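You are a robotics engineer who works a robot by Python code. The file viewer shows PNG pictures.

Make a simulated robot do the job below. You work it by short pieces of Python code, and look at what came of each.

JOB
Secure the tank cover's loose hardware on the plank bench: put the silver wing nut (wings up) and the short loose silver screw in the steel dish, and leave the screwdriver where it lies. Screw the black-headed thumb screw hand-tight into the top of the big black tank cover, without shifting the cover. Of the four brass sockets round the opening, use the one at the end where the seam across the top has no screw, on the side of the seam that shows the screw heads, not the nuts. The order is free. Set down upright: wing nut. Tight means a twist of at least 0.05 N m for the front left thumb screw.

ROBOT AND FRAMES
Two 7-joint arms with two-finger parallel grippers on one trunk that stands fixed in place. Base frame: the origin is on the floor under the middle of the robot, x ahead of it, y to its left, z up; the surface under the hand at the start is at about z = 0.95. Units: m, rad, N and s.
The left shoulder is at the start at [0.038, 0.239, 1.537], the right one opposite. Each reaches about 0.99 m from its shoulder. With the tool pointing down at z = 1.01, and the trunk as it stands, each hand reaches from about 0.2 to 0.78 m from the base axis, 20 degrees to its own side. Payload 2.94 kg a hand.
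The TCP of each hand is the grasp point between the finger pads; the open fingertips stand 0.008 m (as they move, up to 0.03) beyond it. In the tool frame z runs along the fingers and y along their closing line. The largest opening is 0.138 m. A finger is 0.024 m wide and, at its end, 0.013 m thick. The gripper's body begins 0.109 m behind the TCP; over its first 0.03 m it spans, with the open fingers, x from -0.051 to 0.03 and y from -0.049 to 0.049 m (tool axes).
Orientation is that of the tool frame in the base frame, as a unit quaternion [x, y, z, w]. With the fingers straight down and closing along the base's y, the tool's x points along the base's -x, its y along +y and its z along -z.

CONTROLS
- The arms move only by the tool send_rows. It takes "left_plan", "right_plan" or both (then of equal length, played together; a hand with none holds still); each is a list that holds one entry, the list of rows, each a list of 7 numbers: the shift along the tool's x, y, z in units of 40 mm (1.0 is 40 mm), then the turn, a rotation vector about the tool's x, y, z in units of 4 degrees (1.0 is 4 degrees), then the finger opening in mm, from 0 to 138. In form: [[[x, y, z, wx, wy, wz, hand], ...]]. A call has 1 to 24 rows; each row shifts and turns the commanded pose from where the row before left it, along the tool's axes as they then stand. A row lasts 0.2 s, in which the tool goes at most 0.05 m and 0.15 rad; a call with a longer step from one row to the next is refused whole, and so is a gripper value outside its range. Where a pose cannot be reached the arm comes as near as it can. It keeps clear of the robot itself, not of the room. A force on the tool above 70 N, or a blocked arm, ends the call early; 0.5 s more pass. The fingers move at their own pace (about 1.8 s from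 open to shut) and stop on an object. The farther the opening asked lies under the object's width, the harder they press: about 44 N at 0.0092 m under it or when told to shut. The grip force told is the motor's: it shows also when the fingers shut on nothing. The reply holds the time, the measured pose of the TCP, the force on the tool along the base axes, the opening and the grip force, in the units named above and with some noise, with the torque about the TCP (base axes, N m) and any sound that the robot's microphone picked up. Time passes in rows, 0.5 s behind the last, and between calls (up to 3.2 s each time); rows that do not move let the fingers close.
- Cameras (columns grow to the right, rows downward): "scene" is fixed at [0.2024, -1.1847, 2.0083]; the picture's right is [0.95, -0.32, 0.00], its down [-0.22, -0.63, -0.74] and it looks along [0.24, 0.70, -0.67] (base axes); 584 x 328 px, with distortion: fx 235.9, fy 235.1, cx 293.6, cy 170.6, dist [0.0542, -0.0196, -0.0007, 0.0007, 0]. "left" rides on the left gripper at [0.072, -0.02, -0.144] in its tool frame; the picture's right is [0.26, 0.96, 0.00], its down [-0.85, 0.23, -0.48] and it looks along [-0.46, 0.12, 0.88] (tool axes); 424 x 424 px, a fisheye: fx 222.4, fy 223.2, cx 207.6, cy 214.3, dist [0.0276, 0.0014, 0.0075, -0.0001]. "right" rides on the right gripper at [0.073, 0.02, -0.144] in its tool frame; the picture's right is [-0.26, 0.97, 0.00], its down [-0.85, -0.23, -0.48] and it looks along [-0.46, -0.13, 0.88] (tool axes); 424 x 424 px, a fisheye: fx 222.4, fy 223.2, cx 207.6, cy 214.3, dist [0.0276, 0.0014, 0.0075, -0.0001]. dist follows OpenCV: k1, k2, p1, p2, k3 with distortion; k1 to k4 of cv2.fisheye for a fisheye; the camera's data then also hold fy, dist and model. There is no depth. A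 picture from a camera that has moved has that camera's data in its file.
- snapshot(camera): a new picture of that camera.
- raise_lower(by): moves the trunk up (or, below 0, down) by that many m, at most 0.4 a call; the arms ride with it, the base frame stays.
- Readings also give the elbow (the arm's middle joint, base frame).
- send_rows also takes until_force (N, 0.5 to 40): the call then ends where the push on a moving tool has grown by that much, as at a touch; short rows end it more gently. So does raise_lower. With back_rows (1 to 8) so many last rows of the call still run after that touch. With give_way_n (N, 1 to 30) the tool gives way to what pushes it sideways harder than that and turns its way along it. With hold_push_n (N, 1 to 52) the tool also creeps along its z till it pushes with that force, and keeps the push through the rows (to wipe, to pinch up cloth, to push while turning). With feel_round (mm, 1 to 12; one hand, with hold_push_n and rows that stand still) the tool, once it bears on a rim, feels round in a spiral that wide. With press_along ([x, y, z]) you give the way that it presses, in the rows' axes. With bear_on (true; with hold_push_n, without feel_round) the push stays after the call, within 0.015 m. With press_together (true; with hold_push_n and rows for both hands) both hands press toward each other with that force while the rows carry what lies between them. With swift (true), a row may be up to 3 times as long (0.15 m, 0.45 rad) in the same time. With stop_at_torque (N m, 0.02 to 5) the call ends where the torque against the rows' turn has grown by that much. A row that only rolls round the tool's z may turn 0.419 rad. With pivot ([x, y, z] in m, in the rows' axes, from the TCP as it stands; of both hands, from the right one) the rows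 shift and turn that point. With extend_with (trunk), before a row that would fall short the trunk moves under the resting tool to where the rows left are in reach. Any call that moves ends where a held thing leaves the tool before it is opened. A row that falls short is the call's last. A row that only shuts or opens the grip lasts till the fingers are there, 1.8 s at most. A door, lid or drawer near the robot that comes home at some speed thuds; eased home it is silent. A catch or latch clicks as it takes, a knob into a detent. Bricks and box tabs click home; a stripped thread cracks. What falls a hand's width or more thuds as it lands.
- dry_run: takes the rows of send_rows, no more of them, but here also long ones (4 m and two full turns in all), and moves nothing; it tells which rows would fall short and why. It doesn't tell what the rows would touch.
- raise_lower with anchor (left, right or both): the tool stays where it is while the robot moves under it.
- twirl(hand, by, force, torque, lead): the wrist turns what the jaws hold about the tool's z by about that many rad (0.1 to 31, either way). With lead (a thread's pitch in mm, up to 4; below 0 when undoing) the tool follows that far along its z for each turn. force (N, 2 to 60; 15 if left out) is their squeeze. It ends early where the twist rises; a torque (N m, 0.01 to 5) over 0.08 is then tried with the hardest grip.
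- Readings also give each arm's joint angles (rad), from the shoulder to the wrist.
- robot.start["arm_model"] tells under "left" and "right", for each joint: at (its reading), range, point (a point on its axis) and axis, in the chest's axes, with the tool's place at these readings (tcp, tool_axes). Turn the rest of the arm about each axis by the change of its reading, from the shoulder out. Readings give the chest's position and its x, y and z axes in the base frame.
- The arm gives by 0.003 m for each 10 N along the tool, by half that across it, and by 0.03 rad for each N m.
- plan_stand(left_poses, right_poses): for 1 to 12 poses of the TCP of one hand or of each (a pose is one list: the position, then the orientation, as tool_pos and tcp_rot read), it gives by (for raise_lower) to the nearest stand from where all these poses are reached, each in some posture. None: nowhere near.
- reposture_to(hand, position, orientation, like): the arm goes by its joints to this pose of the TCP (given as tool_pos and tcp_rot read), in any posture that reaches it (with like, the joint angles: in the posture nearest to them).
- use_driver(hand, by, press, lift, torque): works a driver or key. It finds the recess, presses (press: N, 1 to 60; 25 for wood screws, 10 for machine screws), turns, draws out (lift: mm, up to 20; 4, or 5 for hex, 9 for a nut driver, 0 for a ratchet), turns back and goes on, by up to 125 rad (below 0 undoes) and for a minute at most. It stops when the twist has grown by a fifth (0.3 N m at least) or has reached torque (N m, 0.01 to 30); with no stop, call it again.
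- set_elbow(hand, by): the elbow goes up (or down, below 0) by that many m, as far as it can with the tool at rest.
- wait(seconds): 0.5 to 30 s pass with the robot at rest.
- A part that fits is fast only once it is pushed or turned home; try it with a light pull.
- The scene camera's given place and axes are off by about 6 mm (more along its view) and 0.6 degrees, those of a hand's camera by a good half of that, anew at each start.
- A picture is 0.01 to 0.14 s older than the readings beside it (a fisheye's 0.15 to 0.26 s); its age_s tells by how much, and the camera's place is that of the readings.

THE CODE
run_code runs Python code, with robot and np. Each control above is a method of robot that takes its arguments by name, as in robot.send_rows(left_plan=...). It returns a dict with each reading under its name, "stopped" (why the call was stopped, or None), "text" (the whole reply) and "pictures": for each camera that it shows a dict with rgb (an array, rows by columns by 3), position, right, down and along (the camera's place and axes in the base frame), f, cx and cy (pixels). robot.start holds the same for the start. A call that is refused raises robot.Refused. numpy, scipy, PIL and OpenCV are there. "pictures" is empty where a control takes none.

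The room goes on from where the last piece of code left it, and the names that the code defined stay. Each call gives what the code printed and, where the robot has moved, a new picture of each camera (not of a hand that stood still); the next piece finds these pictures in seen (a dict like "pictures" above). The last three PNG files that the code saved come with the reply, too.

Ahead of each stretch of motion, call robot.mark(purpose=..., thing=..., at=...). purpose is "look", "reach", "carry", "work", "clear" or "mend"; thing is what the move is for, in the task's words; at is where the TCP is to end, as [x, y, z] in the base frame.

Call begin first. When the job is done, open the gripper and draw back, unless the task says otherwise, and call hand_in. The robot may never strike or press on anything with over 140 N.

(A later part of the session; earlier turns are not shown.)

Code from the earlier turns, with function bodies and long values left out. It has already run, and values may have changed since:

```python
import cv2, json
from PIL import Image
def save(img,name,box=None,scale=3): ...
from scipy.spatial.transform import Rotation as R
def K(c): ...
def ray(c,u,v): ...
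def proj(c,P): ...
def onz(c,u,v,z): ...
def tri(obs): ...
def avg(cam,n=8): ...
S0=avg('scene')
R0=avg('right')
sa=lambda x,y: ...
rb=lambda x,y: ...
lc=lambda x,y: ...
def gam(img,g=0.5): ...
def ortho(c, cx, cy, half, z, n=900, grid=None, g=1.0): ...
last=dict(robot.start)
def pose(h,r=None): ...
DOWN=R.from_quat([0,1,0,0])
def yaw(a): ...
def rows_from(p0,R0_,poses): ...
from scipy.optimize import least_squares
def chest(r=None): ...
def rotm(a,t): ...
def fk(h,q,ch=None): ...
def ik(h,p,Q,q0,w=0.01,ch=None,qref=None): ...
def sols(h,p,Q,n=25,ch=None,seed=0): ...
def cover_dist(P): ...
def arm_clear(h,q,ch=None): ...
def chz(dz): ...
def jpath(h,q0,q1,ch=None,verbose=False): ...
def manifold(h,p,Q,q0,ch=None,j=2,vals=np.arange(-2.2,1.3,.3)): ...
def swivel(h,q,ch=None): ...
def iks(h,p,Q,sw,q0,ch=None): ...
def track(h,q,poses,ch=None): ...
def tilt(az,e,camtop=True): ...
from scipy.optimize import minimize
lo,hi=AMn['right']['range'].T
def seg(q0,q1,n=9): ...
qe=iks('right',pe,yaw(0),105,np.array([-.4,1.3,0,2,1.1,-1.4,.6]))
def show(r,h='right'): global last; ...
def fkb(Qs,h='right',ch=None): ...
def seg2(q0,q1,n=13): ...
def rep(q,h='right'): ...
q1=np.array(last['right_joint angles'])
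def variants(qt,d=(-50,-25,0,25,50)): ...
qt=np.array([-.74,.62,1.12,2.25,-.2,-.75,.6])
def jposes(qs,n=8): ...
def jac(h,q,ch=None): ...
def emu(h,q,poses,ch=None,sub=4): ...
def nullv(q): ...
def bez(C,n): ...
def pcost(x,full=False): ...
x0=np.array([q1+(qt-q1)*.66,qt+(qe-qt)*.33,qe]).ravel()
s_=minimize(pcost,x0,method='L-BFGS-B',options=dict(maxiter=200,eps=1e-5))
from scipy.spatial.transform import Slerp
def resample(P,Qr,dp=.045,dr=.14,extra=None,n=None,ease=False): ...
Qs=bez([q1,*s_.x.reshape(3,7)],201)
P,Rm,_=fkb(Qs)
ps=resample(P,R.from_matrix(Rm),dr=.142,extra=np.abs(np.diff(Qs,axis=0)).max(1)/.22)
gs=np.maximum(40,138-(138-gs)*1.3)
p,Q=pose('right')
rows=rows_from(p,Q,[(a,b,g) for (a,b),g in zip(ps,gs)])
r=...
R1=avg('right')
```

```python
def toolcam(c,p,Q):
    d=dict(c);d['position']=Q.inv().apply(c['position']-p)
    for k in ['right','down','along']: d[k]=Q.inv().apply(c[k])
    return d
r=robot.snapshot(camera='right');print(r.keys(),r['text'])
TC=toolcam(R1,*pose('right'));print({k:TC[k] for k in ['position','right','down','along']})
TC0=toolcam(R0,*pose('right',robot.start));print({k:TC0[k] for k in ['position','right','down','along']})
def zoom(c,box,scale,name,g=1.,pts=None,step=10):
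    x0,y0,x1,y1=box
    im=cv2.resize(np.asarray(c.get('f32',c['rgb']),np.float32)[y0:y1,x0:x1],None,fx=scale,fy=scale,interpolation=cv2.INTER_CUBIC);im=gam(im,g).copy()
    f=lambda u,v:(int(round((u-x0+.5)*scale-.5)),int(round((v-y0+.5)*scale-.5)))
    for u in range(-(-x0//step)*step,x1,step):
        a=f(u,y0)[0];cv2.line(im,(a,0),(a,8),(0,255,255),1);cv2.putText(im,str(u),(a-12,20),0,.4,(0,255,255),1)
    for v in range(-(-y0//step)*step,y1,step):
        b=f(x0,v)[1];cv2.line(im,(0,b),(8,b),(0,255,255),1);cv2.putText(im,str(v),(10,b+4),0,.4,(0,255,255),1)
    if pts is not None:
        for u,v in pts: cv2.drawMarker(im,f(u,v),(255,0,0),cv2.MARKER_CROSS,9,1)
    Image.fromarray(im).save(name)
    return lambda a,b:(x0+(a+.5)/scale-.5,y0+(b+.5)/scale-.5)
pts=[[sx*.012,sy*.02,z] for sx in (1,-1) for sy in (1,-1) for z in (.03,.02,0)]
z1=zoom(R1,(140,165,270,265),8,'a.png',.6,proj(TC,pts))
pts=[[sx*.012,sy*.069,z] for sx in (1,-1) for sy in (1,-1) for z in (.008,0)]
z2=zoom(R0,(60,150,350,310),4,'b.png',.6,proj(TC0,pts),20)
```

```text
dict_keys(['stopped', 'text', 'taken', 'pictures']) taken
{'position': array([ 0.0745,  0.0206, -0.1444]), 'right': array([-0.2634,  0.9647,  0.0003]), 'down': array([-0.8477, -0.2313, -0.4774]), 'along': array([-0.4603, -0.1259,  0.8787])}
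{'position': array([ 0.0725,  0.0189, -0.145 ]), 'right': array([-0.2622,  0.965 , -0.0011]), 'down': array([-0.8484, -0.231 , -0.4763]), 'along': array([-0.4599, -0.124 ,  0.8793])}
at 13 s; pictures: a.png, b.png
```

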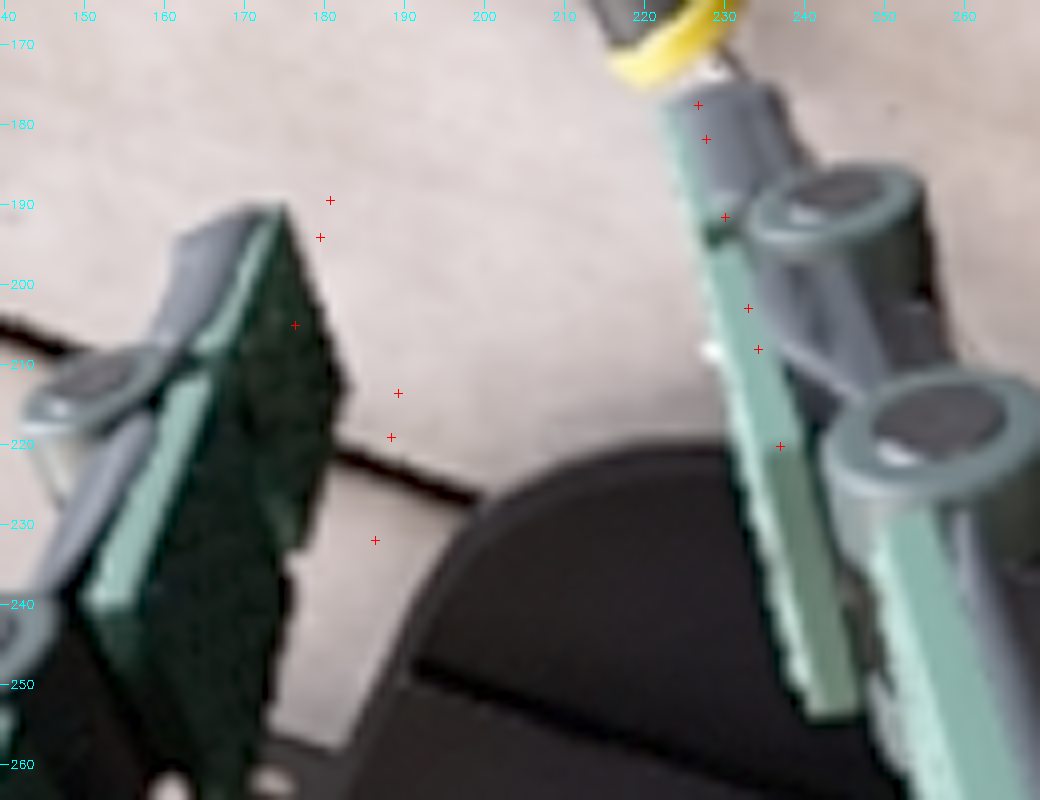

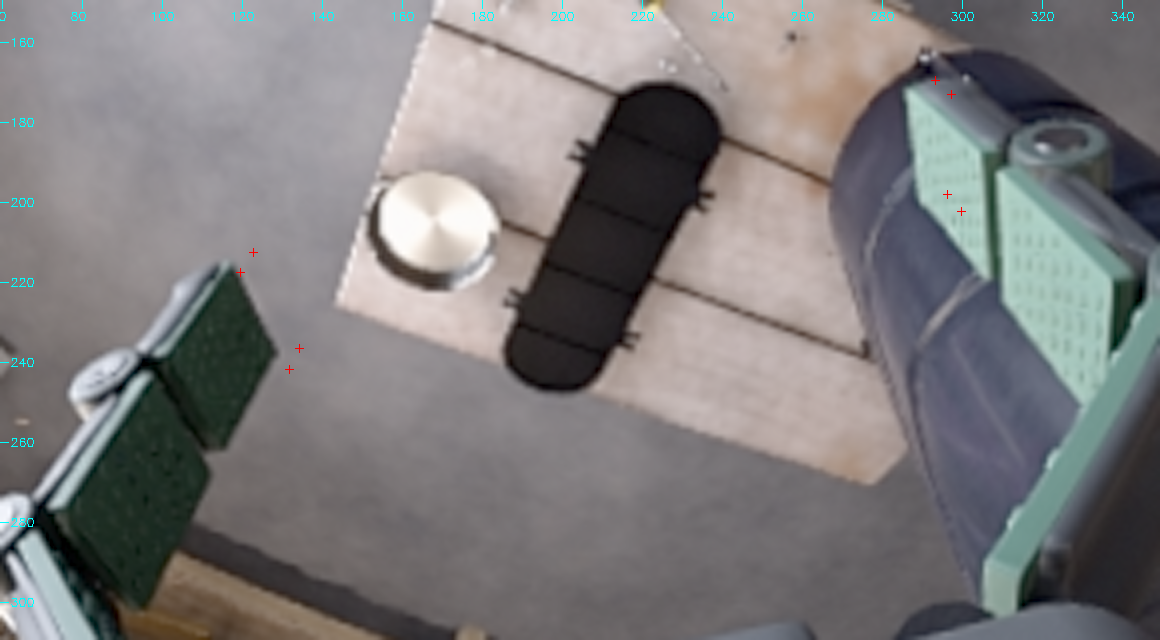

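```python
for i in range(4):
    c=robot.snapshot(camera='right')['pictures']['right'];print(c['position'],c['along'],c['right'])
def tiles(items,name,half=12,scale=12,g=.6,cols=4):
    ims=[]
    for c,u,v in items:
        ui,vi=int(round(u)),int(round(v));src=np.pad(np.asarray(c.get('f32',c['rgb']),np.float32),((half,half),(half,half),(0,0)))
        im=gam(cv2.resize(src[vi:vi+2*half,ui:ui+2*half],None,fx=scale,fy=scale,interpolation=cv2.INTER_CUBIC),g).copy()
        cv2.drawMarker(im,(int(round((u-ui+half+.5)*scale-.5)),int(round((v-vi+half+.5)*scale-.5))),(255,0,0),cv2.MARKER_CROSS,9,1);im[:2]=0;im[:,:2]=0;ims.append(im)
    while len(ims)%cols: ims.append(ims[0]*0)
    Image.fromarray(np.vstack([np.hstack(ims[i:i+cols]) for i in range(0,len(ims),cols)])).save(name)
it=[(R0,*z2(231,262)),(R0,*z2(277,351)),(R0,*z2(905,90)),(R0,*z2(920,199)),(R1,*z1(286,204)),(R1,*z1(351,390)),(R1,*z1(660,108))]
print([np.round(x[1:],2) for x in it]);tiles(it,'a.png')
```

```text
[ 0.1801 -0.5082  1.2356] [ 0.4618 -0.1374 -0.8762] [ 0.2653  0.9641 -0.0113]
[ 0.1801 -0.5082  1.2356] [ 0.4618 -0.1374 -0.8762] [ 0.2653  0.9641 -0.0113]
[ 0.1801 -0.5082  1.2356] [ 0.4618 -0.1374 -0.8762] [ 0.2653  0.9641 -0.0113]
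[ 0.1801 -0.5082  1.2356] [ 0.4618 -0.1374 -0.8762] [ 0.2653  0.9641 -0.0113]
[array([117.38, 215.12]), array([128.88, 237.38]), array([285.88, 172.12]), array([289.62, 199.38]), array([175.31, 190.06]), array([183.44, 213.31]), array([222.06, 178.06])]
at 13 s; pictures: a.png
```

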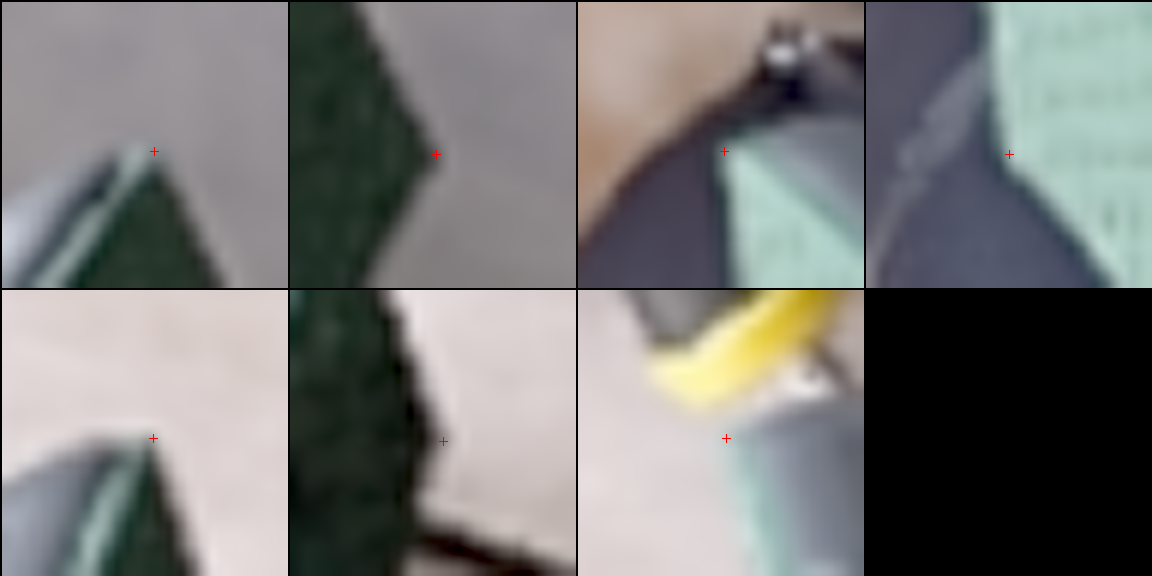

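```python
ph=np.radians(15.2);th=np.radians(28.47)
MR=np.array([[-np.sin(ph),np.cos(ph),0],[-np.cos(th)*np.cos(ph),-np.cos(th)*np.sin(ph),-np.sin(th)],[-np.sin(th)*np.cos(ph),-np.sin(th)*np.sin(ph),np.cos(th)]]).T
MP=np.array([.0727,.0198,-.1442])
def camR(c): return R.from_matrix(np.stack([c['right'],c['down'],c['along']],1)).as_matrix()
def tool_of(c):
    Rt=camR(c)@MR.T;return c['position']-Rt@MP,R.from_matrix(Rt)
def mk(c,pos,Rm):
    d=dict(c);d['position']=pos;d['right'],d['down'],d['along']=Rm.T;return d
def fix(c,x=None):
    x=CAL if x is None else x
    p,Q=tool_of(c);return mk(c,p+Q.apply(MP+x[:3]),Q.as_matrix()@R.from_rotvec(x[3:6]).as_matrix()@MR)
def tcam(x=None):
    x=CAL if x is None else x
    return mk(R0,MP+x[:3],R.from_rotvec(x[3:6]).as_matrix()@MR)
def fixs(c,x): return mk(c,c['position']+x[:3],R.from_rotvec(x[3:6]).as_matrix()@camR(c))
FING=[(138,1,-1,117.2,215.2),(138,-1,-1,129.1,237.8),(138,1,1,285.6,171.9),(138,-1,1,289.2,200.),(40,1,-1,175.2,190.),(40,-1,-1,183.4,213.5),(40,1,1,222.,178.)]
def cen(c,u,v,r=3,sign=-1,ch=None):
    im=c['f32'].mean(2) if ch is None else ch(c['f32'])
    for i in range(4):
        ui,vi=int(round(u)),int(round(v));k=int(r+3);w=im[vi-k:vi+k+1,ui-k:ui+k+1];V,U=np.mgrid[vi-k:vi+k+1,ui-k:ui+k+1]
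        d=np.hypot(U-u,V-v);bg=np.median(w[(d>r)&(d<r+2)]);a=np.maximum(0,sign*(w-bg))*(d<=r);a=np.maximum(0,a-.25*a.max());u,v=(a*U).sum()/a.sum(),(a*V).sum()/a.sum()
    return float(u),float(v)
yel=lambda f:f[...,1]-f[...,2]
feat={'wash1':([.267,-.688,.953],1,None),'wash2':([.275,-.712,.953],1,None),'head':([.333,-.381,.953],-1,None)}
OBS={};it=[]
for k,(P_,sg,ch) in feat.items():
    for nm,c,rad in [('R1',R1,5),('R0',R0,2),('S0',S0,2)]:
        if nm=='S0' and k!='head': continue
        uv=cen(c,*proj(c,P_)[0],rad,sg,ch);OBS.setdefault(k,[]).append((nm,*uv));it.append((c,*uv))
OBS['yellow']=[('R1',*cen(R1,185,131,13,1,yel)),('R0',*cen(R0,211.2,139.6,5,1,yel))]
OBS['corner']=[('R1',108.3,43.3),('R0',185.3,107.8),('S0',224.1,272.1)]
OBS['nut']=[('R1',265.3,124.3),('R0',236.3,137.3)]
VIEW={'R0':R0,'R1':R1,'S0':S0}
for k in ['yellow','corner','nut']: it+=[(VIEW[n],u,v) for n,u,v in OBS[k]]
tiles(it,'a.png',g=1)
def bundle(verbose=True,sig={}):
    global CAL,CALS,PTS,TIPZ
    keys=list(OBS);gaps=sorted({f[0] for f in FING})
    P0_=[tri([(VIEW[n],u,v) for n,u,v in OBS[k]])[0] for k in keys]
    hv=[n for n in VIEW if n[0]=='R']
    def f(x):
        cal,cs,tz,hw,dg=x[:6],x[6:12],x[12:12+len(gaps)],x[12+len(gaps)],x[13+len(gaps)];o=14+len(gaps)
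        pv=x[o:o+6*len(hv)].reshape(-1,6);pts=x[o+6*len(hv):].reshape(-1,3)
        res=[cal[:3]/.003,cal[3:]/.005,cs[:3]/.007,cs[3:]/.008,[(tz[-1]-.008)/.001,(hw-.012)/.0005,dg/.0005],(pv[:,:3]/.0003).ravel(),(pv[:,3:]/.001).ravel()]
        tc=tcam(cal)
        for g,sx,sy,u,v in FING: res.append((proj(tc,[sx*hw,sy*(g/2000+dg),tz[gaps.index(g)]])[0]-[u,v])/.4)
        cams={n:(fixs(fix(c,cal),pv[hv.index(n)]) if n[0]=='R' else fixs(c,cs)) for n,c in VIEW.items()}
        for k,P_ in zip(keys,pts):
            for n,u,v in OBS[k]: res.append((proj(cams[n],P_)[0]-[u,v])/sig.get(k,.4))
        return np.concatenate(res)
    x0=np.r_[np.zeros(12),np.full(len(gaps),.02),.012,0,np.zeros(6*len(hv)),np.ravel(P0_)]
    s=least_squares(f,x0,x_scale=.001,loss='soft_l1',f_scale=2);x=s.x;sd=np.sqrt(np.diag(np.linalg.inv(s.jac.T@s.jac)))
    CAL,CALS=x[:6],x[6:12];TIPZ=dict(zip(gaps,x[12:12+len(gaps)]));PTS=dict(zip(keys,x[-3*len(keys):].reshape(-1,3)))
    print('cost',s.cost,'n',len(s.fun)-len(x),'CAL',CAL,sd[:6],'\nCALS',CALS,'\ntipz',TIPZ,sd[12:12+len(gaps)],x[12+len(gaps):14+len(gaps)])
    if verbose:
        for k,e in zip(keys,sd[-3*len(keys):].reshape(-1,3)):
            if not k.startswith('_'): print(k,PTS[k],e)
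bundle()
```

```text
cost 6.524644106487124 n 23 CAL [ 0.0001  0.0048 -0.0023 -0.0034  0.0046 -0.0007] [0.0005 0.0005 0.0012 0.0024 0.002  0.0023] 
CALS [-0.0026 -0.0015  0.005   0.0033  0.0027 -0.0004] 
tipz {40: np.float64(0.029339969015622795), 138: np.float64(0.008345013796573406)} [0.0012 0.001 ] [0.0118 0.0004]
wash1 [ 0.2699 -0.6877  0.9448] [0.0018 0.0032 0.0052]
wash2 [ 0.2753 -0.7117  0.9474] [0.0017 0.0032 0.0046]
head [ 0.3299 -0.3745  0.9596] [0.0027 0.0025 0.0051]
yellow [ 0.2033 -0.54    0.9776] [0.0016 0.0022 0.0152]
corner [ 0.0576 -0.6068  0.941 ] [0.0016 0.0013 0.0034]
nut [ 0.2238 -0.4407  0.9468] [0.0027 0.0036 0.0166]
at 13 s; pictures: a.png
```

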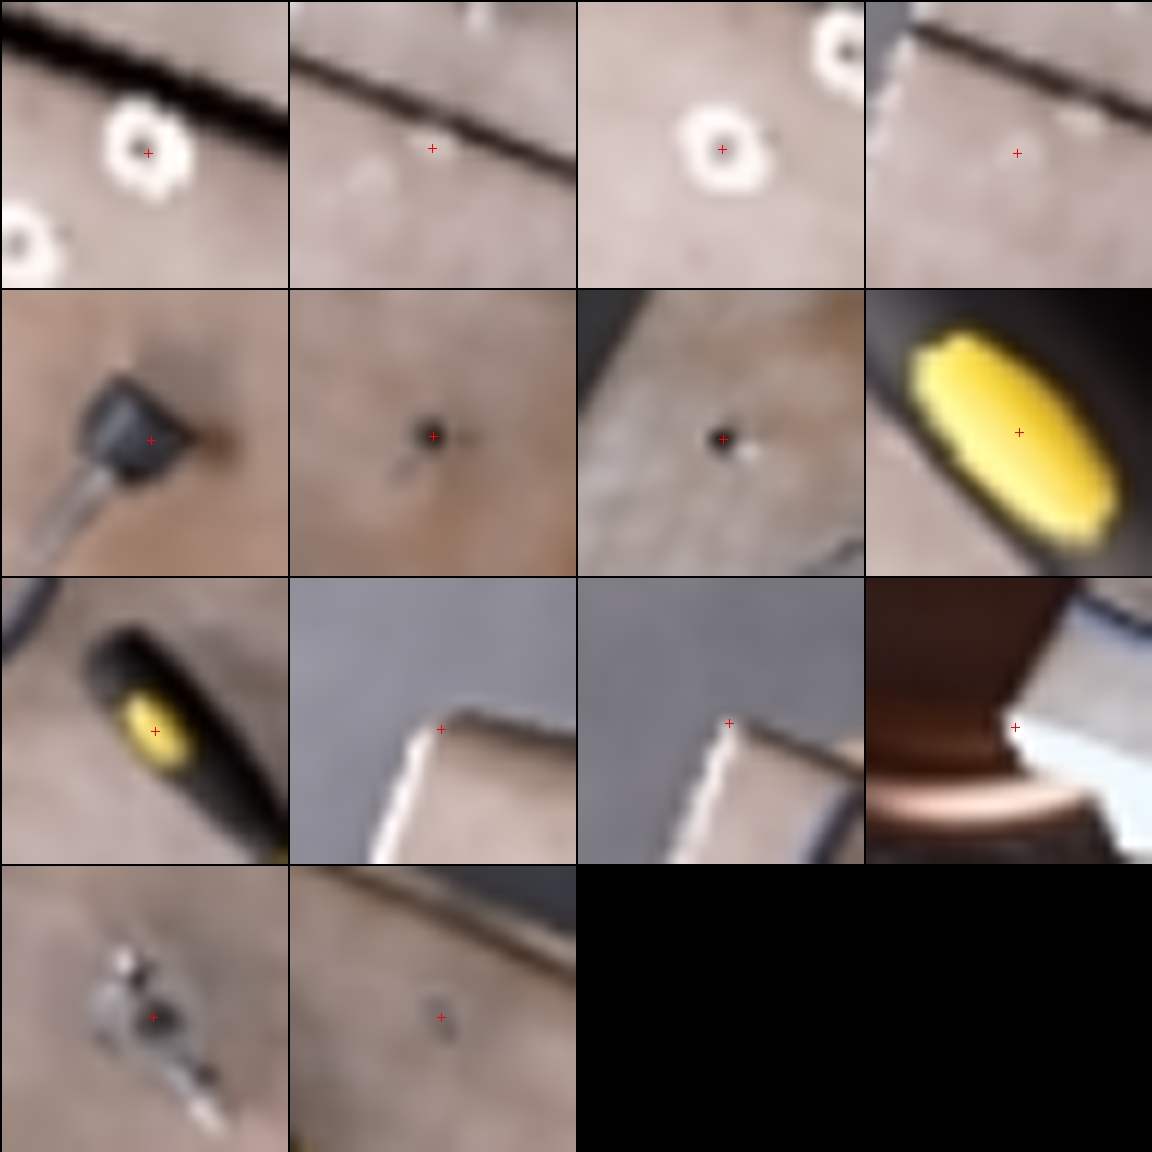

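```python
def cur():
    return tool_of(robot.snapshot(camera='right')['pictures']['right'])
def plan(p1,Q1,g,via=(),dp=.04,dr=.13,start=None,g0=None,n=None,rot=(0,1),gr=(0,.8)):
    p0,Q0=start or cur();P=bez([p0,*via,p1],101);s_=np.clip((np.linspace(0,1,101)-rot[0])/(rot[1]-rot[0]),0,1)
    Qr=Slerp([0,1],R.concatenate([Q0,Q1]))(s_);ps=resample(P,Qr,dp,dr,ease=True,n=n)
    g0=GRIP if g0 is None else g0
    t=np.clip((np.linspace(0,1,len(ps)+1)[1:]-gr[0])/(gr[1]-gr[0]),0,1)
    return (p0,Q0),[(a,b,g0+(g-g0)*x if abs(g-g0)>25 else (g if x>0 else g0)) for (a,b),x in zip(ps,t)]
def run(pl,**kw):
    global GRIP
    (p0,Q0),ps=pl;rows=rows_from(p0,Q0,ps)
    for i in range(0,len(rows),24):
        r=robot.send_rows(right_plan=[rows[i:i+24]],**kw);show(r)
        if r['stopped']: break
    GRIP=ps[-1][2];p,Q=cur();print('  now',p,'off',(p-ps[-1][0])*1000,'mm',np.degrees((Q*ps[-1][1].inv()).as_rotvec()).round(2),'deg')
    return r
def check(pl,every=3):
    (p0,Q0),ps=pl;em=emu('right',last['right_joint angles'],ps,sub=2)
    for i,(q,e,er) in enumerate(em):
        if i%every==every-1 or i==len(em)-1: print(i,ps[i][0].round(3),q.round(2),round(e,3),round(er,3),fk('right',q)[2][3].round(2),arm_clear('right',q).round(3))
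    k=int(np.ceil(len(ps)/24));sub=ps[::-1][::k][::-1]
    t=robot.dry_run(right_plan=[rows_from(p0,Q0,sub)])['text'];print(len(ps),t);return t.startswith('every')
GRIP=40
pn=onz(fix(R1),265.3,124.3,.954);print(pn,onz(fix(R1),263.2,119.5,.96),onz(fix(R1),270.5,133,.96))
pl=plan([pn[0],pn[1],1.012],yaw(18),22,via=[[pn[0],pn[1]-.01,1.06]],dp=.025)
if check(pl):
    robot.mark(purpose='reach',thing='silver wing nut',at=[float(pn[0]),float(pn[1]),.982]);run(pl)
    R2=avg('right');z=zoom(R2,(150,120,260,230),9,'a.png')
```

```text
[ 0.2226 -0.4423  0.954 ] [ 0.2153 -0.445   0.96  ] [ 0.2339 -0.4392  0.96  ]
2 [ 0.236 -0.485  1.069] [-0.53  0.93  0.13  2.4   0.89 -1.67  0.33] 0.0 0.009 [-0.12 -0.54  1.31] 0.245
5 [ 0.223 -0.445  1.022] [-0.53  0.88 -0.06  2.39  0.73 -1.6   0.21] 0.0 0.014 [-0.12 -0.53  1.29] 0.231
6 [ 0.223 -0.442  1.012] [-0.53  0.88 -0.09  2.38  0.71 -1.58  0.17] 0.0 0.007 [-0.12 -0.53  1.29] 0.23
7 every row is in reach
t 14.8 stopped: None
  _tool_pos [0.2234, -0.4432, 1.0127];  _tcp_rot [-0.159, 0.987, 0.0, 0.0];  _force [-0.3, -0.4, 0.3];  _moment [-0.02, 0.05, 0.03];  _finger_gap 0.0221;  _gripper_force 0.0;  _joint angles [-0.529, 0.922, -0.105, 2.374, 0.73, -1.543, 0.195];  _elbow [-0.1175, -0.5376, 1.3036]; chest [-0.0005, -0.0012, 1.5033]
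   ["right joints allow a turn about the tool's z of: [3.491, -3.665]"]
  now [ 0.2243 -0.4425  1.0115] off [ 1.6643 -0.1991 -0.5223] mm [0.04 0.1  0.36] deg
at 15 s; pictures: scene, right, a.png
```

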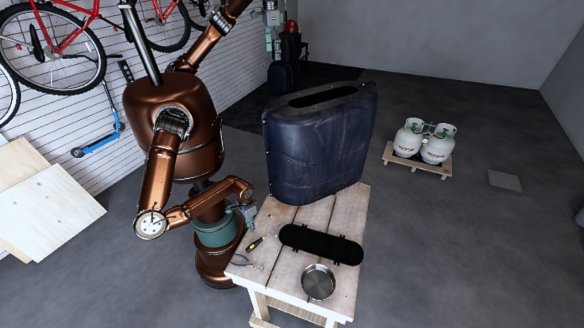

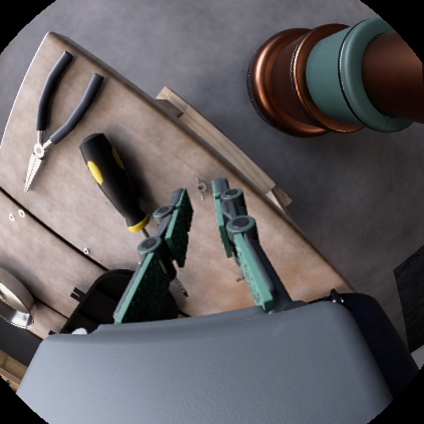

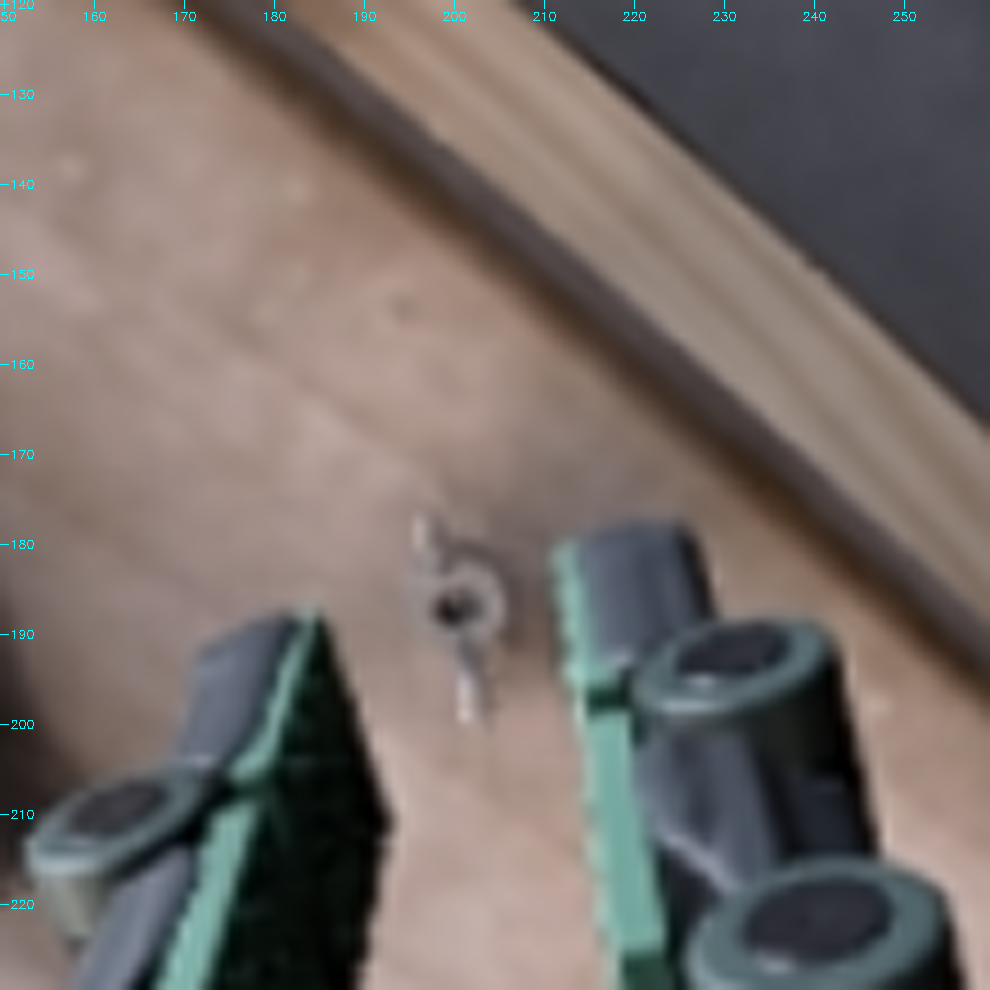

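```python
VIEW['R2']=R2
FING+=[(22,1,-1,*z(321,607)),(22,-1,-1,*z(391,820)),(22,1,1,*z(549,545))]
OBS['nut']=[('R1',*cen(R1,265.6,124.4,2)),('R2',*cen(R2,200,187,2.5))]
OBS['wingA']=[('R1',263.1,119.6),('R2',*z(425,522))]
OBS['wingB']=[('R1',270.1,132.6),('R2',*z(470,712))]
OBS['wash1']=[('R1',*cen(R1,109.7,200,1.6)),OBS['wash1'][1]]
for k in ['corner','yellow']: OBS.pop(k)
OBS['head']=[('R1',320.6,189.4)]+OBS['head'][1:]
def patch(c,P,half=.012,n=25,z=None):
    t=np.linspace(-half,half,n);X,Y=np.meshgrid(P[0]+t,P[1]+t,indexing='ij')
    uv=proj(c,np.stack([X.ravel(),Y.ravel(),np.full(X.size,P[2])],1)).reshape(n,n,2).astype(np.float32)
    if uv.min()<2 or uv.max()>421 or uv[...,1].max()>320: return None
    return cv2.remap(c['f32'].astype(np.float32),uv[...,0],uv[...,1],cv2.INTER_CUBIC)
def hp(a):
    g=a.mean(2);return cv2.GaussianBlur(g,(0,0),1.5)-cv2.GaussianBlur(g,(0,0),6)
def automatch(na,nb,z,xr,yr,step=.02,thr=.85):
    ca,cb=fix(VIEW[na]),fix(VIEW[nb]);cnt=0
    for x in np.arange(*xr,step):
        for y in np.arange(*yr,step):
            P_=np.array([x,y,z]);a=patch(ca,P_,.016,65);b=patch(cb,P_,.016,65)
            if a is None or b is None: continue
            if min((a[...,0]-a[...,2]).min(),(b[...,0]-b[...,2]).min())<3 or min(a.mean(2).min(),b.mean(2).min())<60: continue
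            m=cv2.matchTemplate(hp(b),hp(a)[10:-10,10:-10],cv2.TM_CCOEFF_NORMED);i,j=np.unravel_index(m.argmax(),m.shape)
            if m[i,j]<thr or min(i,j)<1 or max(i,j)>19: continue
            H=np.array([[m[i+1,j]+m[i-1,j]-2*m[i,j],(m[i+1,j+1]+m[i-1,j-1]-m[i+1,j-1]-m[i-1,j+1])/4],[0,m[i,j+1]+m[i,j-1]-2*m[i,j]]]);H[1,0]=H[0,1]
            if np.linalg.eigvalsh(-H)[0]<.02: continue
            d=-np.linalg.solve(H,[(m[i+1,j]-m[i-1,j])/2,(m[i,j+1]-m[i,j-1])/2])+[i-10,j-10]
            OBS['_%s%s_%d'%(na,nb,cnt)]=[(na,*proj(ca,P_)[0]),(nb,*proj(cb,P_+np.r_[d*.0005,0])[0])];cnt+=1
    print(na,nb,'matches',cnt)
automatch('R1','R2',.95,(.08,.48),(-.75,-.24))
it=[]
for k in ['wash1','wash2']:
    uv=proj(fix(R2),onz(fix(R1),*OBS[k][0][1:],.951))[0];uv=cen(R2,*uv,4.5,1);OBS[k].append(('R2',*uv));it.append((R2,*uv))
bundle()
B=np.array([v for k,v in PTS.items() if k[0]=='_']);print(np.median(B[:,2]),B[:,2].std())
tiles(it+[(R2,87,251),(R2,337,297)],'a.png',g=.8)
Image.fromarray(ortho(fix(R2),.3,-.5,.25,.953,grid=.05,n=1000)).save('c.png')
```

```text
R1 R2 matches 33
cost 26.733797214409723 n 63 CAL [ 0.0005  0.0054 -0.0016 -0.0007  0.0002  0.0016] [0.0005 0.0005 0.0011 0.0021 0.0022 0.0023] 
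CALS [ 0.0008  0.      0.0001  0.0002 -0.0011 -0.0008] 
tipz {22: np.float64(0.030012275810293546), 40: np.float64(0.029006613103089364), 138: np.float64(0.008244415570691471)} [0.0012 0.0012 0.001 ] [0.0118 0.0002]
wash1 [ 0.2696 -0.687   0.9498] [0.0013 0.002  0.0024]
wash2 [ 0.2768 -0.712   0.9497] [0.0013 0.0021 0.0024]
head [ 0.3367 -0.3731  0.9472] [0.0033 0.0029 0.0063]
nut [ 0.2243 -0.4443  0.96  ] [0.001  0.0005 0.0028]
wingA [ 0.2169 -0.4472  0.9554] [0.0012 0.0006 0.0038]
wingB [ 0.2345 -0.4419  0.9637] [0.0011 0.0005 0.0027]
0.9495150793257695 0.0007788396219732879
at 15 s; pictures: a.png, c.png
```

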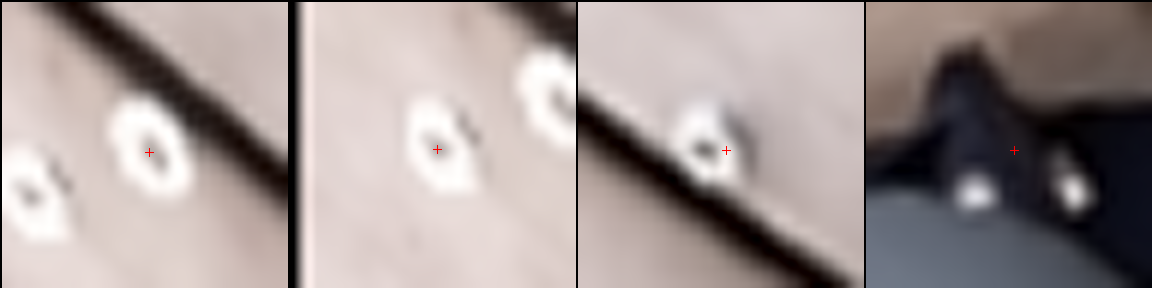

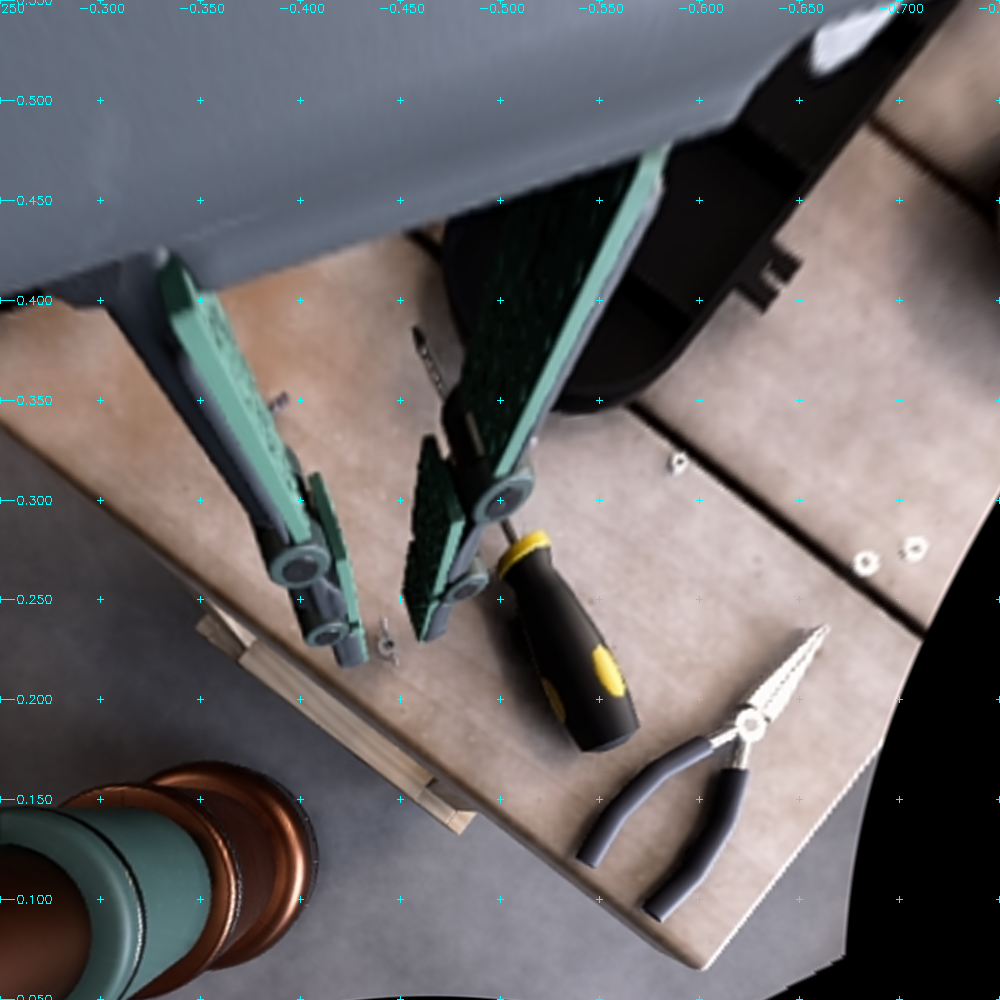

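```python
def cur():
    p,Q=tool_of(robot.snapshot(camera='right')['pictures']['right']);p2,Q2=pose('right')
    return (p+p2)/2,R.concatenate([Q,Q2]).mean()
def view(n=8):
    c=avg('right',n);p,Q=cur();return mk(c,p+Q.apply(MP),Q.as_matrix()@MR)
R2=view();pn=onz(fix(R2),*OBS['nut'][1][1:],.9555);print(pn)
pl=plan([pn[0],pn[1],.9812],yaw(17),22,dp=.008)
run(pl,until_force=4)
R3=view();z=zoom(R3,(160,160,250,250),10,'a.png',.7,proj(tcam(),[[0,0,.025]]))
```

```text
[ 0.2266 -0.445   0.9555]
t 16.6 stopped: None
  _tool_pos [0.2275, -0.4453, 0.9812];  _tcp_rot [-0.147, 0.989, 0.001, -0.001];  _force [0.0, -0.4, 0.0];  _moment [0.0, 0.0, 0.0];  _finger_gap 0.0221;  _gripper_force 0.2;  _joint angles [-0.506, 0.88, -0.148, 2.293, 0.684, -1.504, 0.18];  _elbow [-0.1147, -0.5254, 1.2868]; chest [-0.0002, -0.0013, 1.503]
   ["right joints allow a turn about the tool's z of: [3.142, -3.84]"]
  now [ 0.2271 -0.4455  0.9812] off [ 0.4632 -0.5566  0.0216] mm [ 0.1   0.16 -0.09] deg
at 17 s; pictures: scene, right, a.png
```

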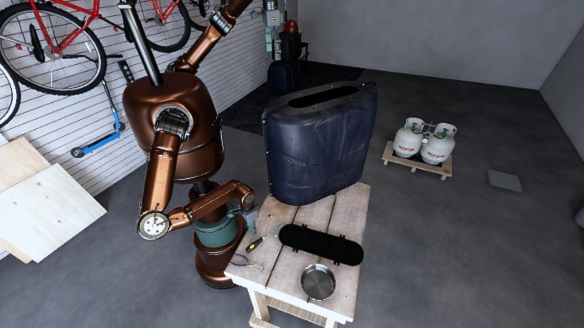

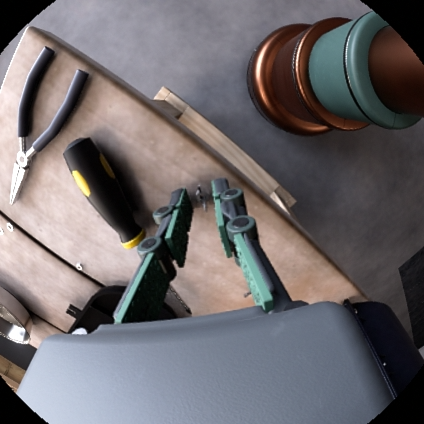

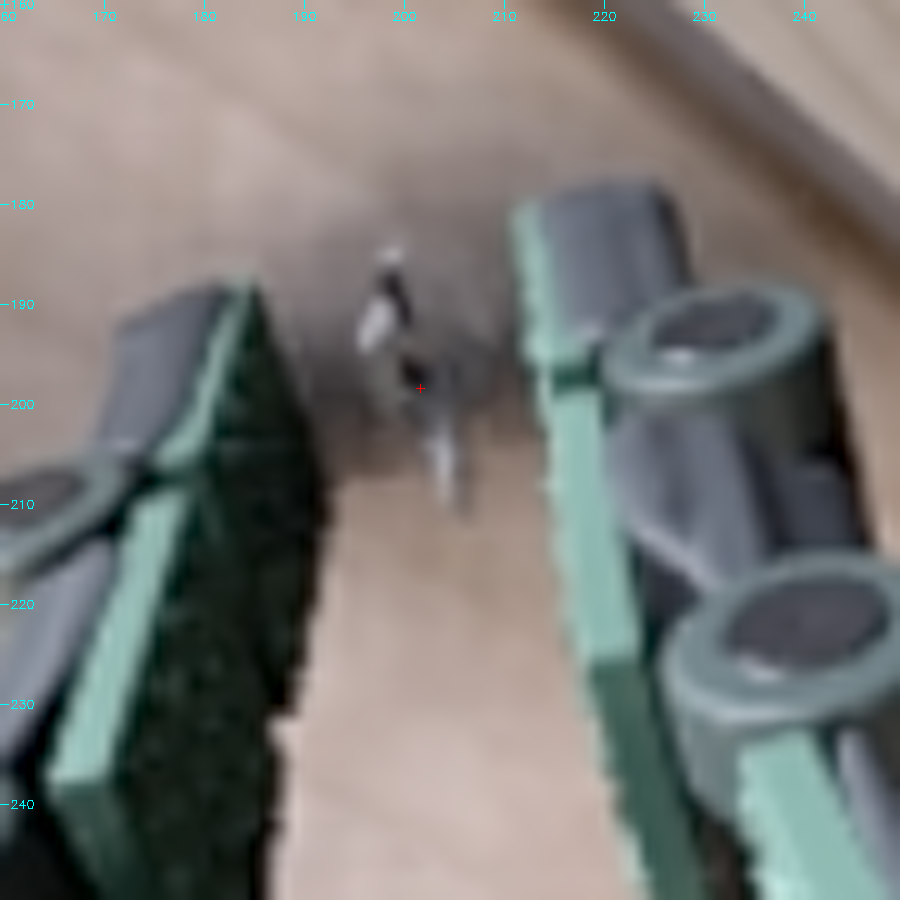

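```python
VIEW['R2']=R2;VIEW['R3']=R3
automatch('R1','R3',.95,(.08,.48),(-.75,-.24));bundle(False)
B=np.array([v for k,v in PTS.items() if k[0]=='_']);print(np.median(B[:,2]),B[:,2].std())
def grip(g,n=1):
    global GRIP
    r=robot.send_rows(right_plan=[[[0,0,0,0,0,0,g]]*n]);GRIP=g;show(r);return r
grip(4)
R4=view();z=zoom(R4,(160,160,250,250),10,'a.png',.7,proj(tcam(),[[0,0,.025]]))
```

```text
R1 R3 matches 25
cost 30.080655443562105 n 88 CAL [ 0.0006  0.0057 -0.0015  0.0005 -0.0003  0.0019] [0.0005 0.0005 0.0011 0.002  0.0021 0.0022] 
CALS [ 0.0009 -0.0002 -0.     -0.0003 -0.0012 -0.001 ] 
tipz {22: np.float64(0.029959907220178404), 40: np.float64(0.02895746027685134), 138: np.float64(0.008244915127476205)} [0.0012 0.0012 0.001 ] [0.0118 0.0002]
0.9495512579505732 0.001249015525108835
t 17.8 stopped: None
  _tool_pos [0.2277, -0.4448, 0.982];  _tcp_rot [-0.147, 0.989, 0.001, -0.001];  _force [-0.5, -0.3, 0.6];  _moment [-0.01, 0.01, -0.02];  _finger_gap 0.0111;  _gripper_force 26.0;  _joint angles [-0.503, 0.88, -0.15, 2.292, 0.686, -1.504, 0.18];  _elbow [-0.1144, -0.526, 1.2881]; chest [-0.0003, -0.0012, 1.503]
   ["right joints allow a turn about the tool's z of: [3.142, -3.84]"]
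at 18 s; pictures: scene, right, a.png
```

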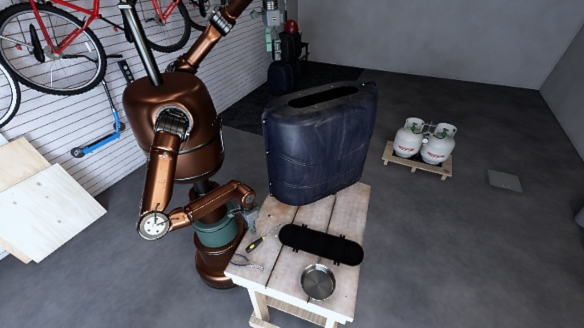

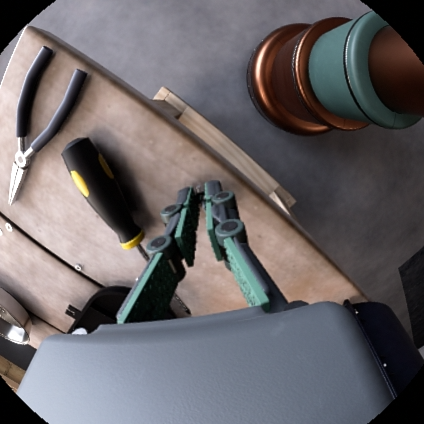

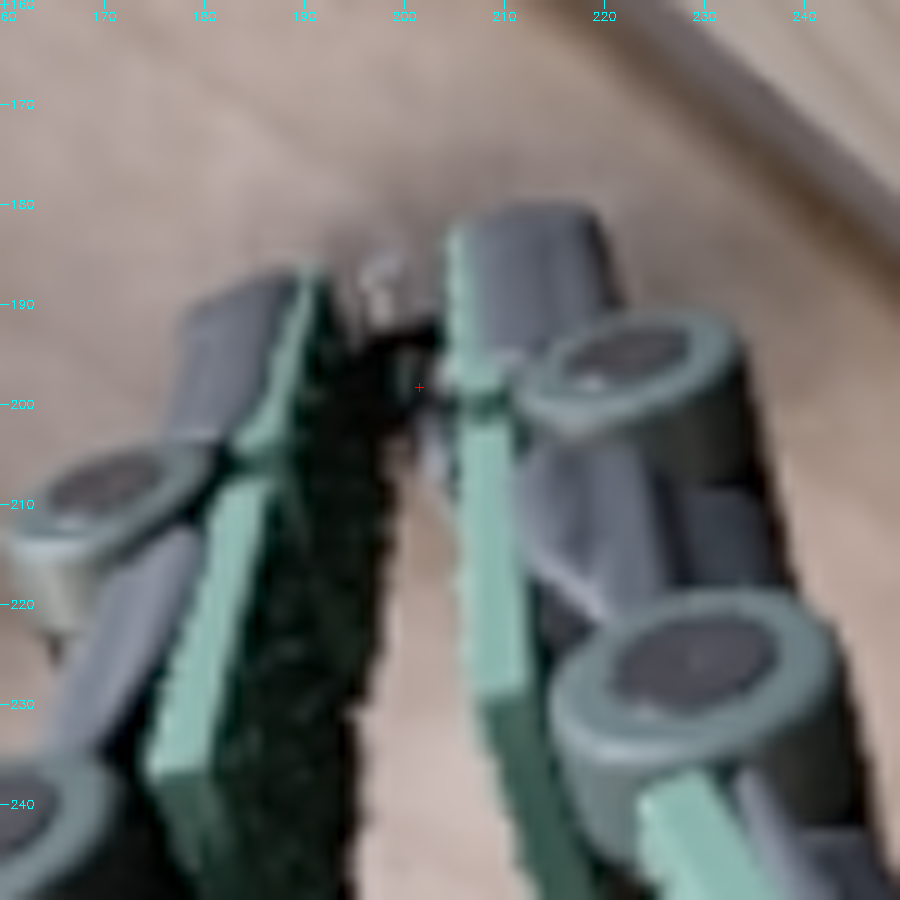

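```python
def circ(c0,rad,z,n=24):
    a=np.linspace(0,2*np.pi,n,endpoint=False);return np.stack([c0[0]+rad*np.cos(a),c0[1]+rad*np.sin(a),np.full(n,z)],1)
DC=np.array([.4415,-.8055]);pts=np.vstack([circ(DC,.074,.98),circ(DC,.06,.953,12),[[*DC,.953]]])
zoom(fix(R0),(140,180,200,235),14,'a.png',1,proj(fix(R0),pts))
zoom(fixs(S0,CALS),(290,255,350,310),14,'b.png',1,proj(fixs(S0,CALS),pts))
zoom(fix(R1),(50,250,140,335),10,'c.png',1,proj(fix(R1),pts))
p,Q=cur()
pl=plan([.449,-.783,1.035],yaw(-25),4,via=[p+[0,0,.12],[.40,-.72,1.11]],rot=(.1,1));check(pl,2)
print(robot.dry_run(right_plan=[rows_from(p,Q,pl[1]+[([.449,-.783,.98],yaw(-25),4)])])['text'])
```

```text
1 [ 0.241 -0.465  1.032] [-0.5   0.95 -0.02  2.35  0.82 -1.58  0.24] 0.0 0.012 [-0.11 -0.55  1.31] 0.229
3 [ 0.276 -0.521  1.066] [-0.43  1.01  0.12  2.25  0.99 -1.63  0.28] 0.0 0.005 [-0.08 -0.56  1.32] 0.243
5 [ 0.317 -0.585  1.081] [-0.32  1.06  0.17  2.04  1.08 -1.64  0.26] 0.0 0.0 [-0.04 -0.58  1.33] 0.27
7 [ 0.358 -0.649  1.083] [-0.16  1.1   0.13  1.78  1.11 -1.63  0.22] 0.0 0.004 [ 0.01 -0.58  1.33] 0.307
9 [ 0.4   -0.712  1.073] [ 0.05  1.1   0.03  1.45  1.1  -1.59  0.15] 0.0 0.007 [ 0.07 -0.58  1.34] 0.35
11 [ 0.44  -0.771  1.047] [ 0.34  1.06 -0.13  0.98  1.06 -1.5   0.05] 0.001 0.01 [ 0.15 -0.57  1.34] 0.337
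12 [ 0.449 -0.783  1.035] [ 0.44  1.04 -0.18  0.82  1.05 -1.45  0.01] 0.001 0.008 [ 0.18 -0.56  1.35] 0.32
13 every row is in reach
every row is in reach
at 18 s; pictures: scene, a.png, b.png, c.png
```

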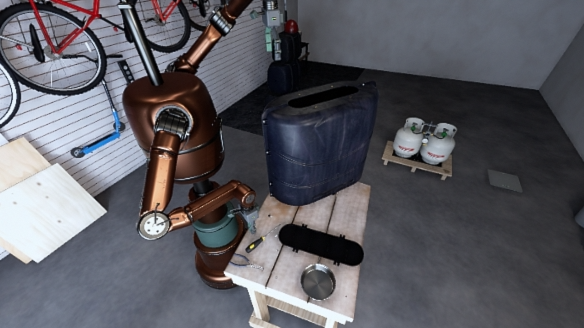

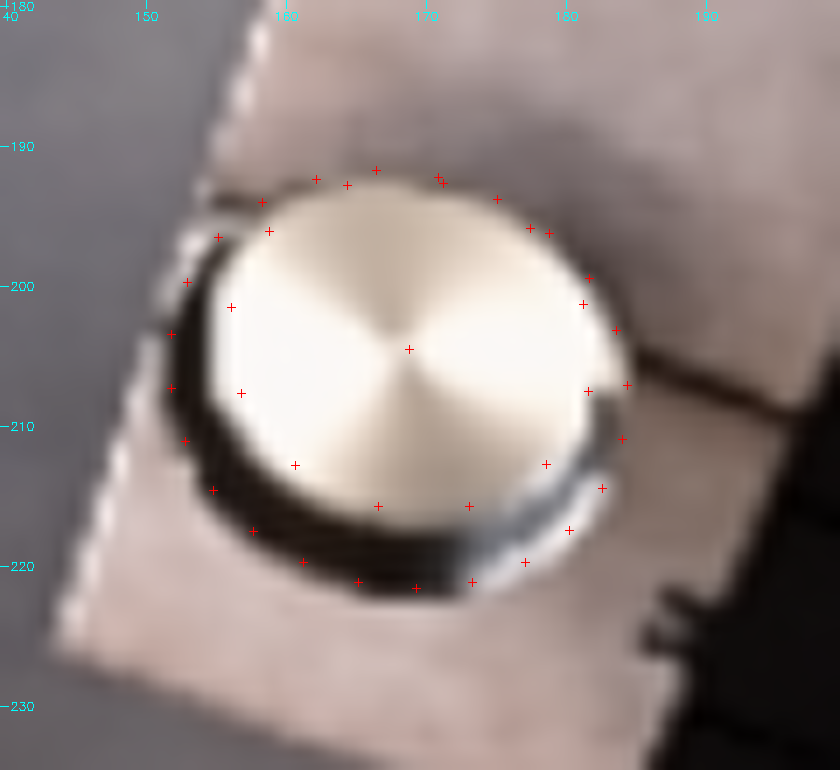

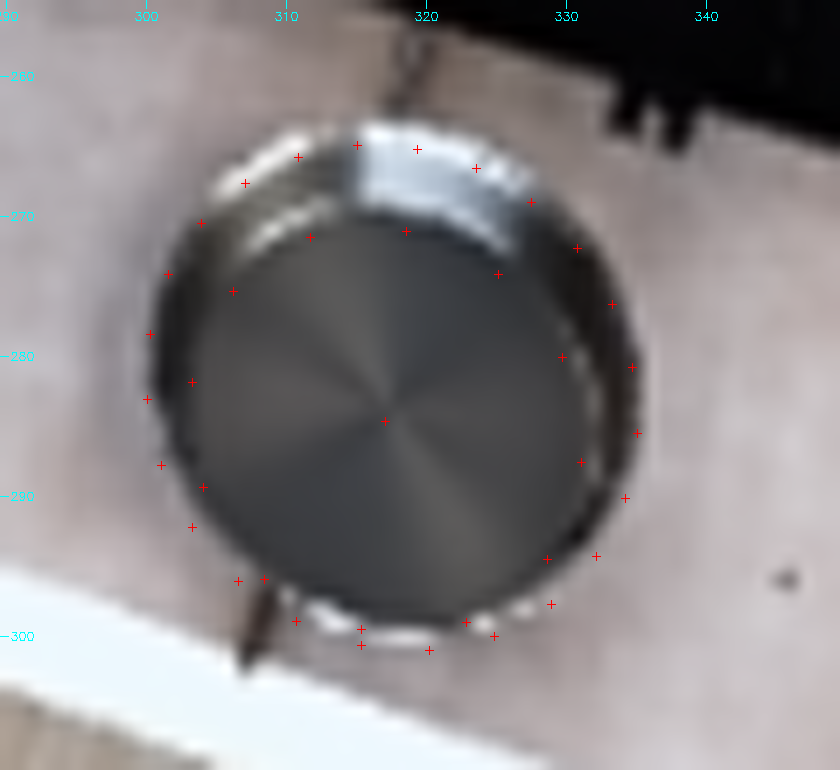

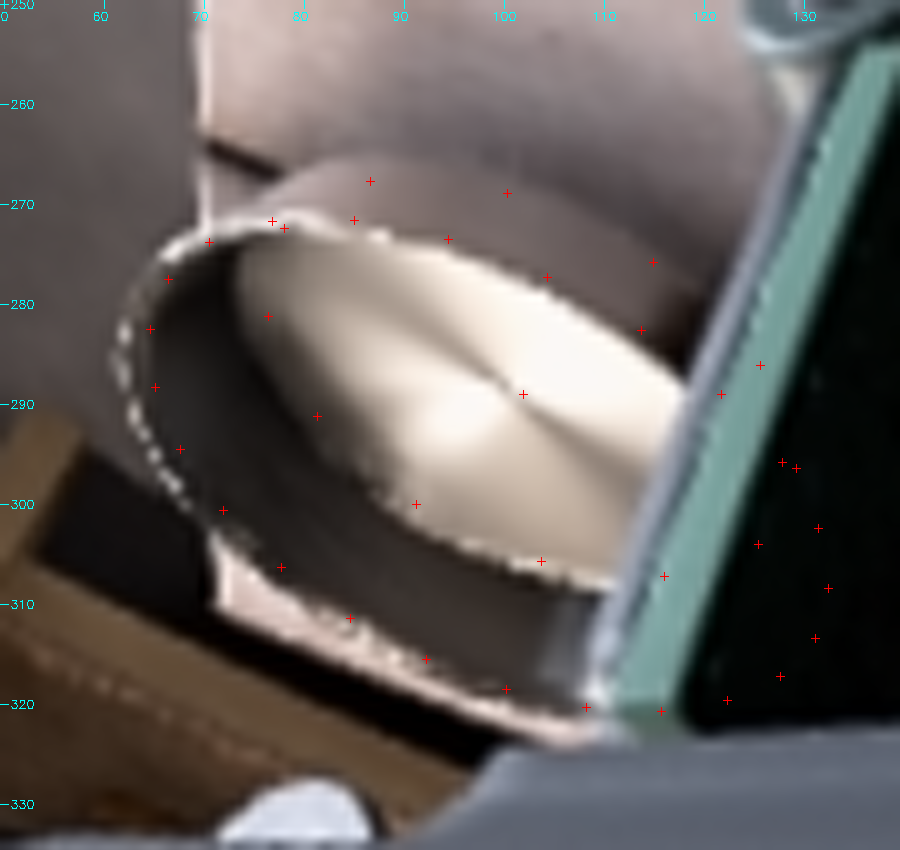

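```python
robot.mark(purpose='carry',thing='silver wing nut',at=[.44,-.779,.983])
p,Q=cur()
pl=plan([.44,-.779,1.02],yaw(12),4,via=[p+[0,0,.13],[.43,-.76,1.13]],rot=(.1,1),dp=.035)
run(pl)
R5=view();z=zoom(R5,(160,160,250,250),10,'a.png',.7,proj(tcam(),[[0,0,.025]]))
zoom(R5,(60,60,330,330),3,'b.png',1,proj(fix(R5),np.vstack([circ(DC,.076,.985),circ(DC,.066,.953,12),[[*DC,.953]]])),20)
```

```text
t 21.4 stopped: None
  _tool_pos [0.4391, -0.7828, 1.0211];  _tcp_rot [-0.104, 0.995, -0.001, 0.001];  _force [0.0, 0.4, -0.3];  _moment [0.0, 0.02, 0.0];  _finger_gap 0.0111;  _gripper_force 25.4;  _joint angles [0.387, 1.052, -0.206, 0.866, 1.089, -1.421, -0.614];  _elbow [0.1625, -0.5617, 1.3435]; chest [-0.0006, -0.0014, 1.5025]
   ["right joints allow a turn about the tool's z of: [3.84, -2.443]"]
  now [ 0.4389 -0.7825  1.0207] off [-1.0882 -3.5123  0.6507] mm [-0.06 -0.1   0.  ] deg
at 21 s; pictures: scene, right, a.png, b.png
```

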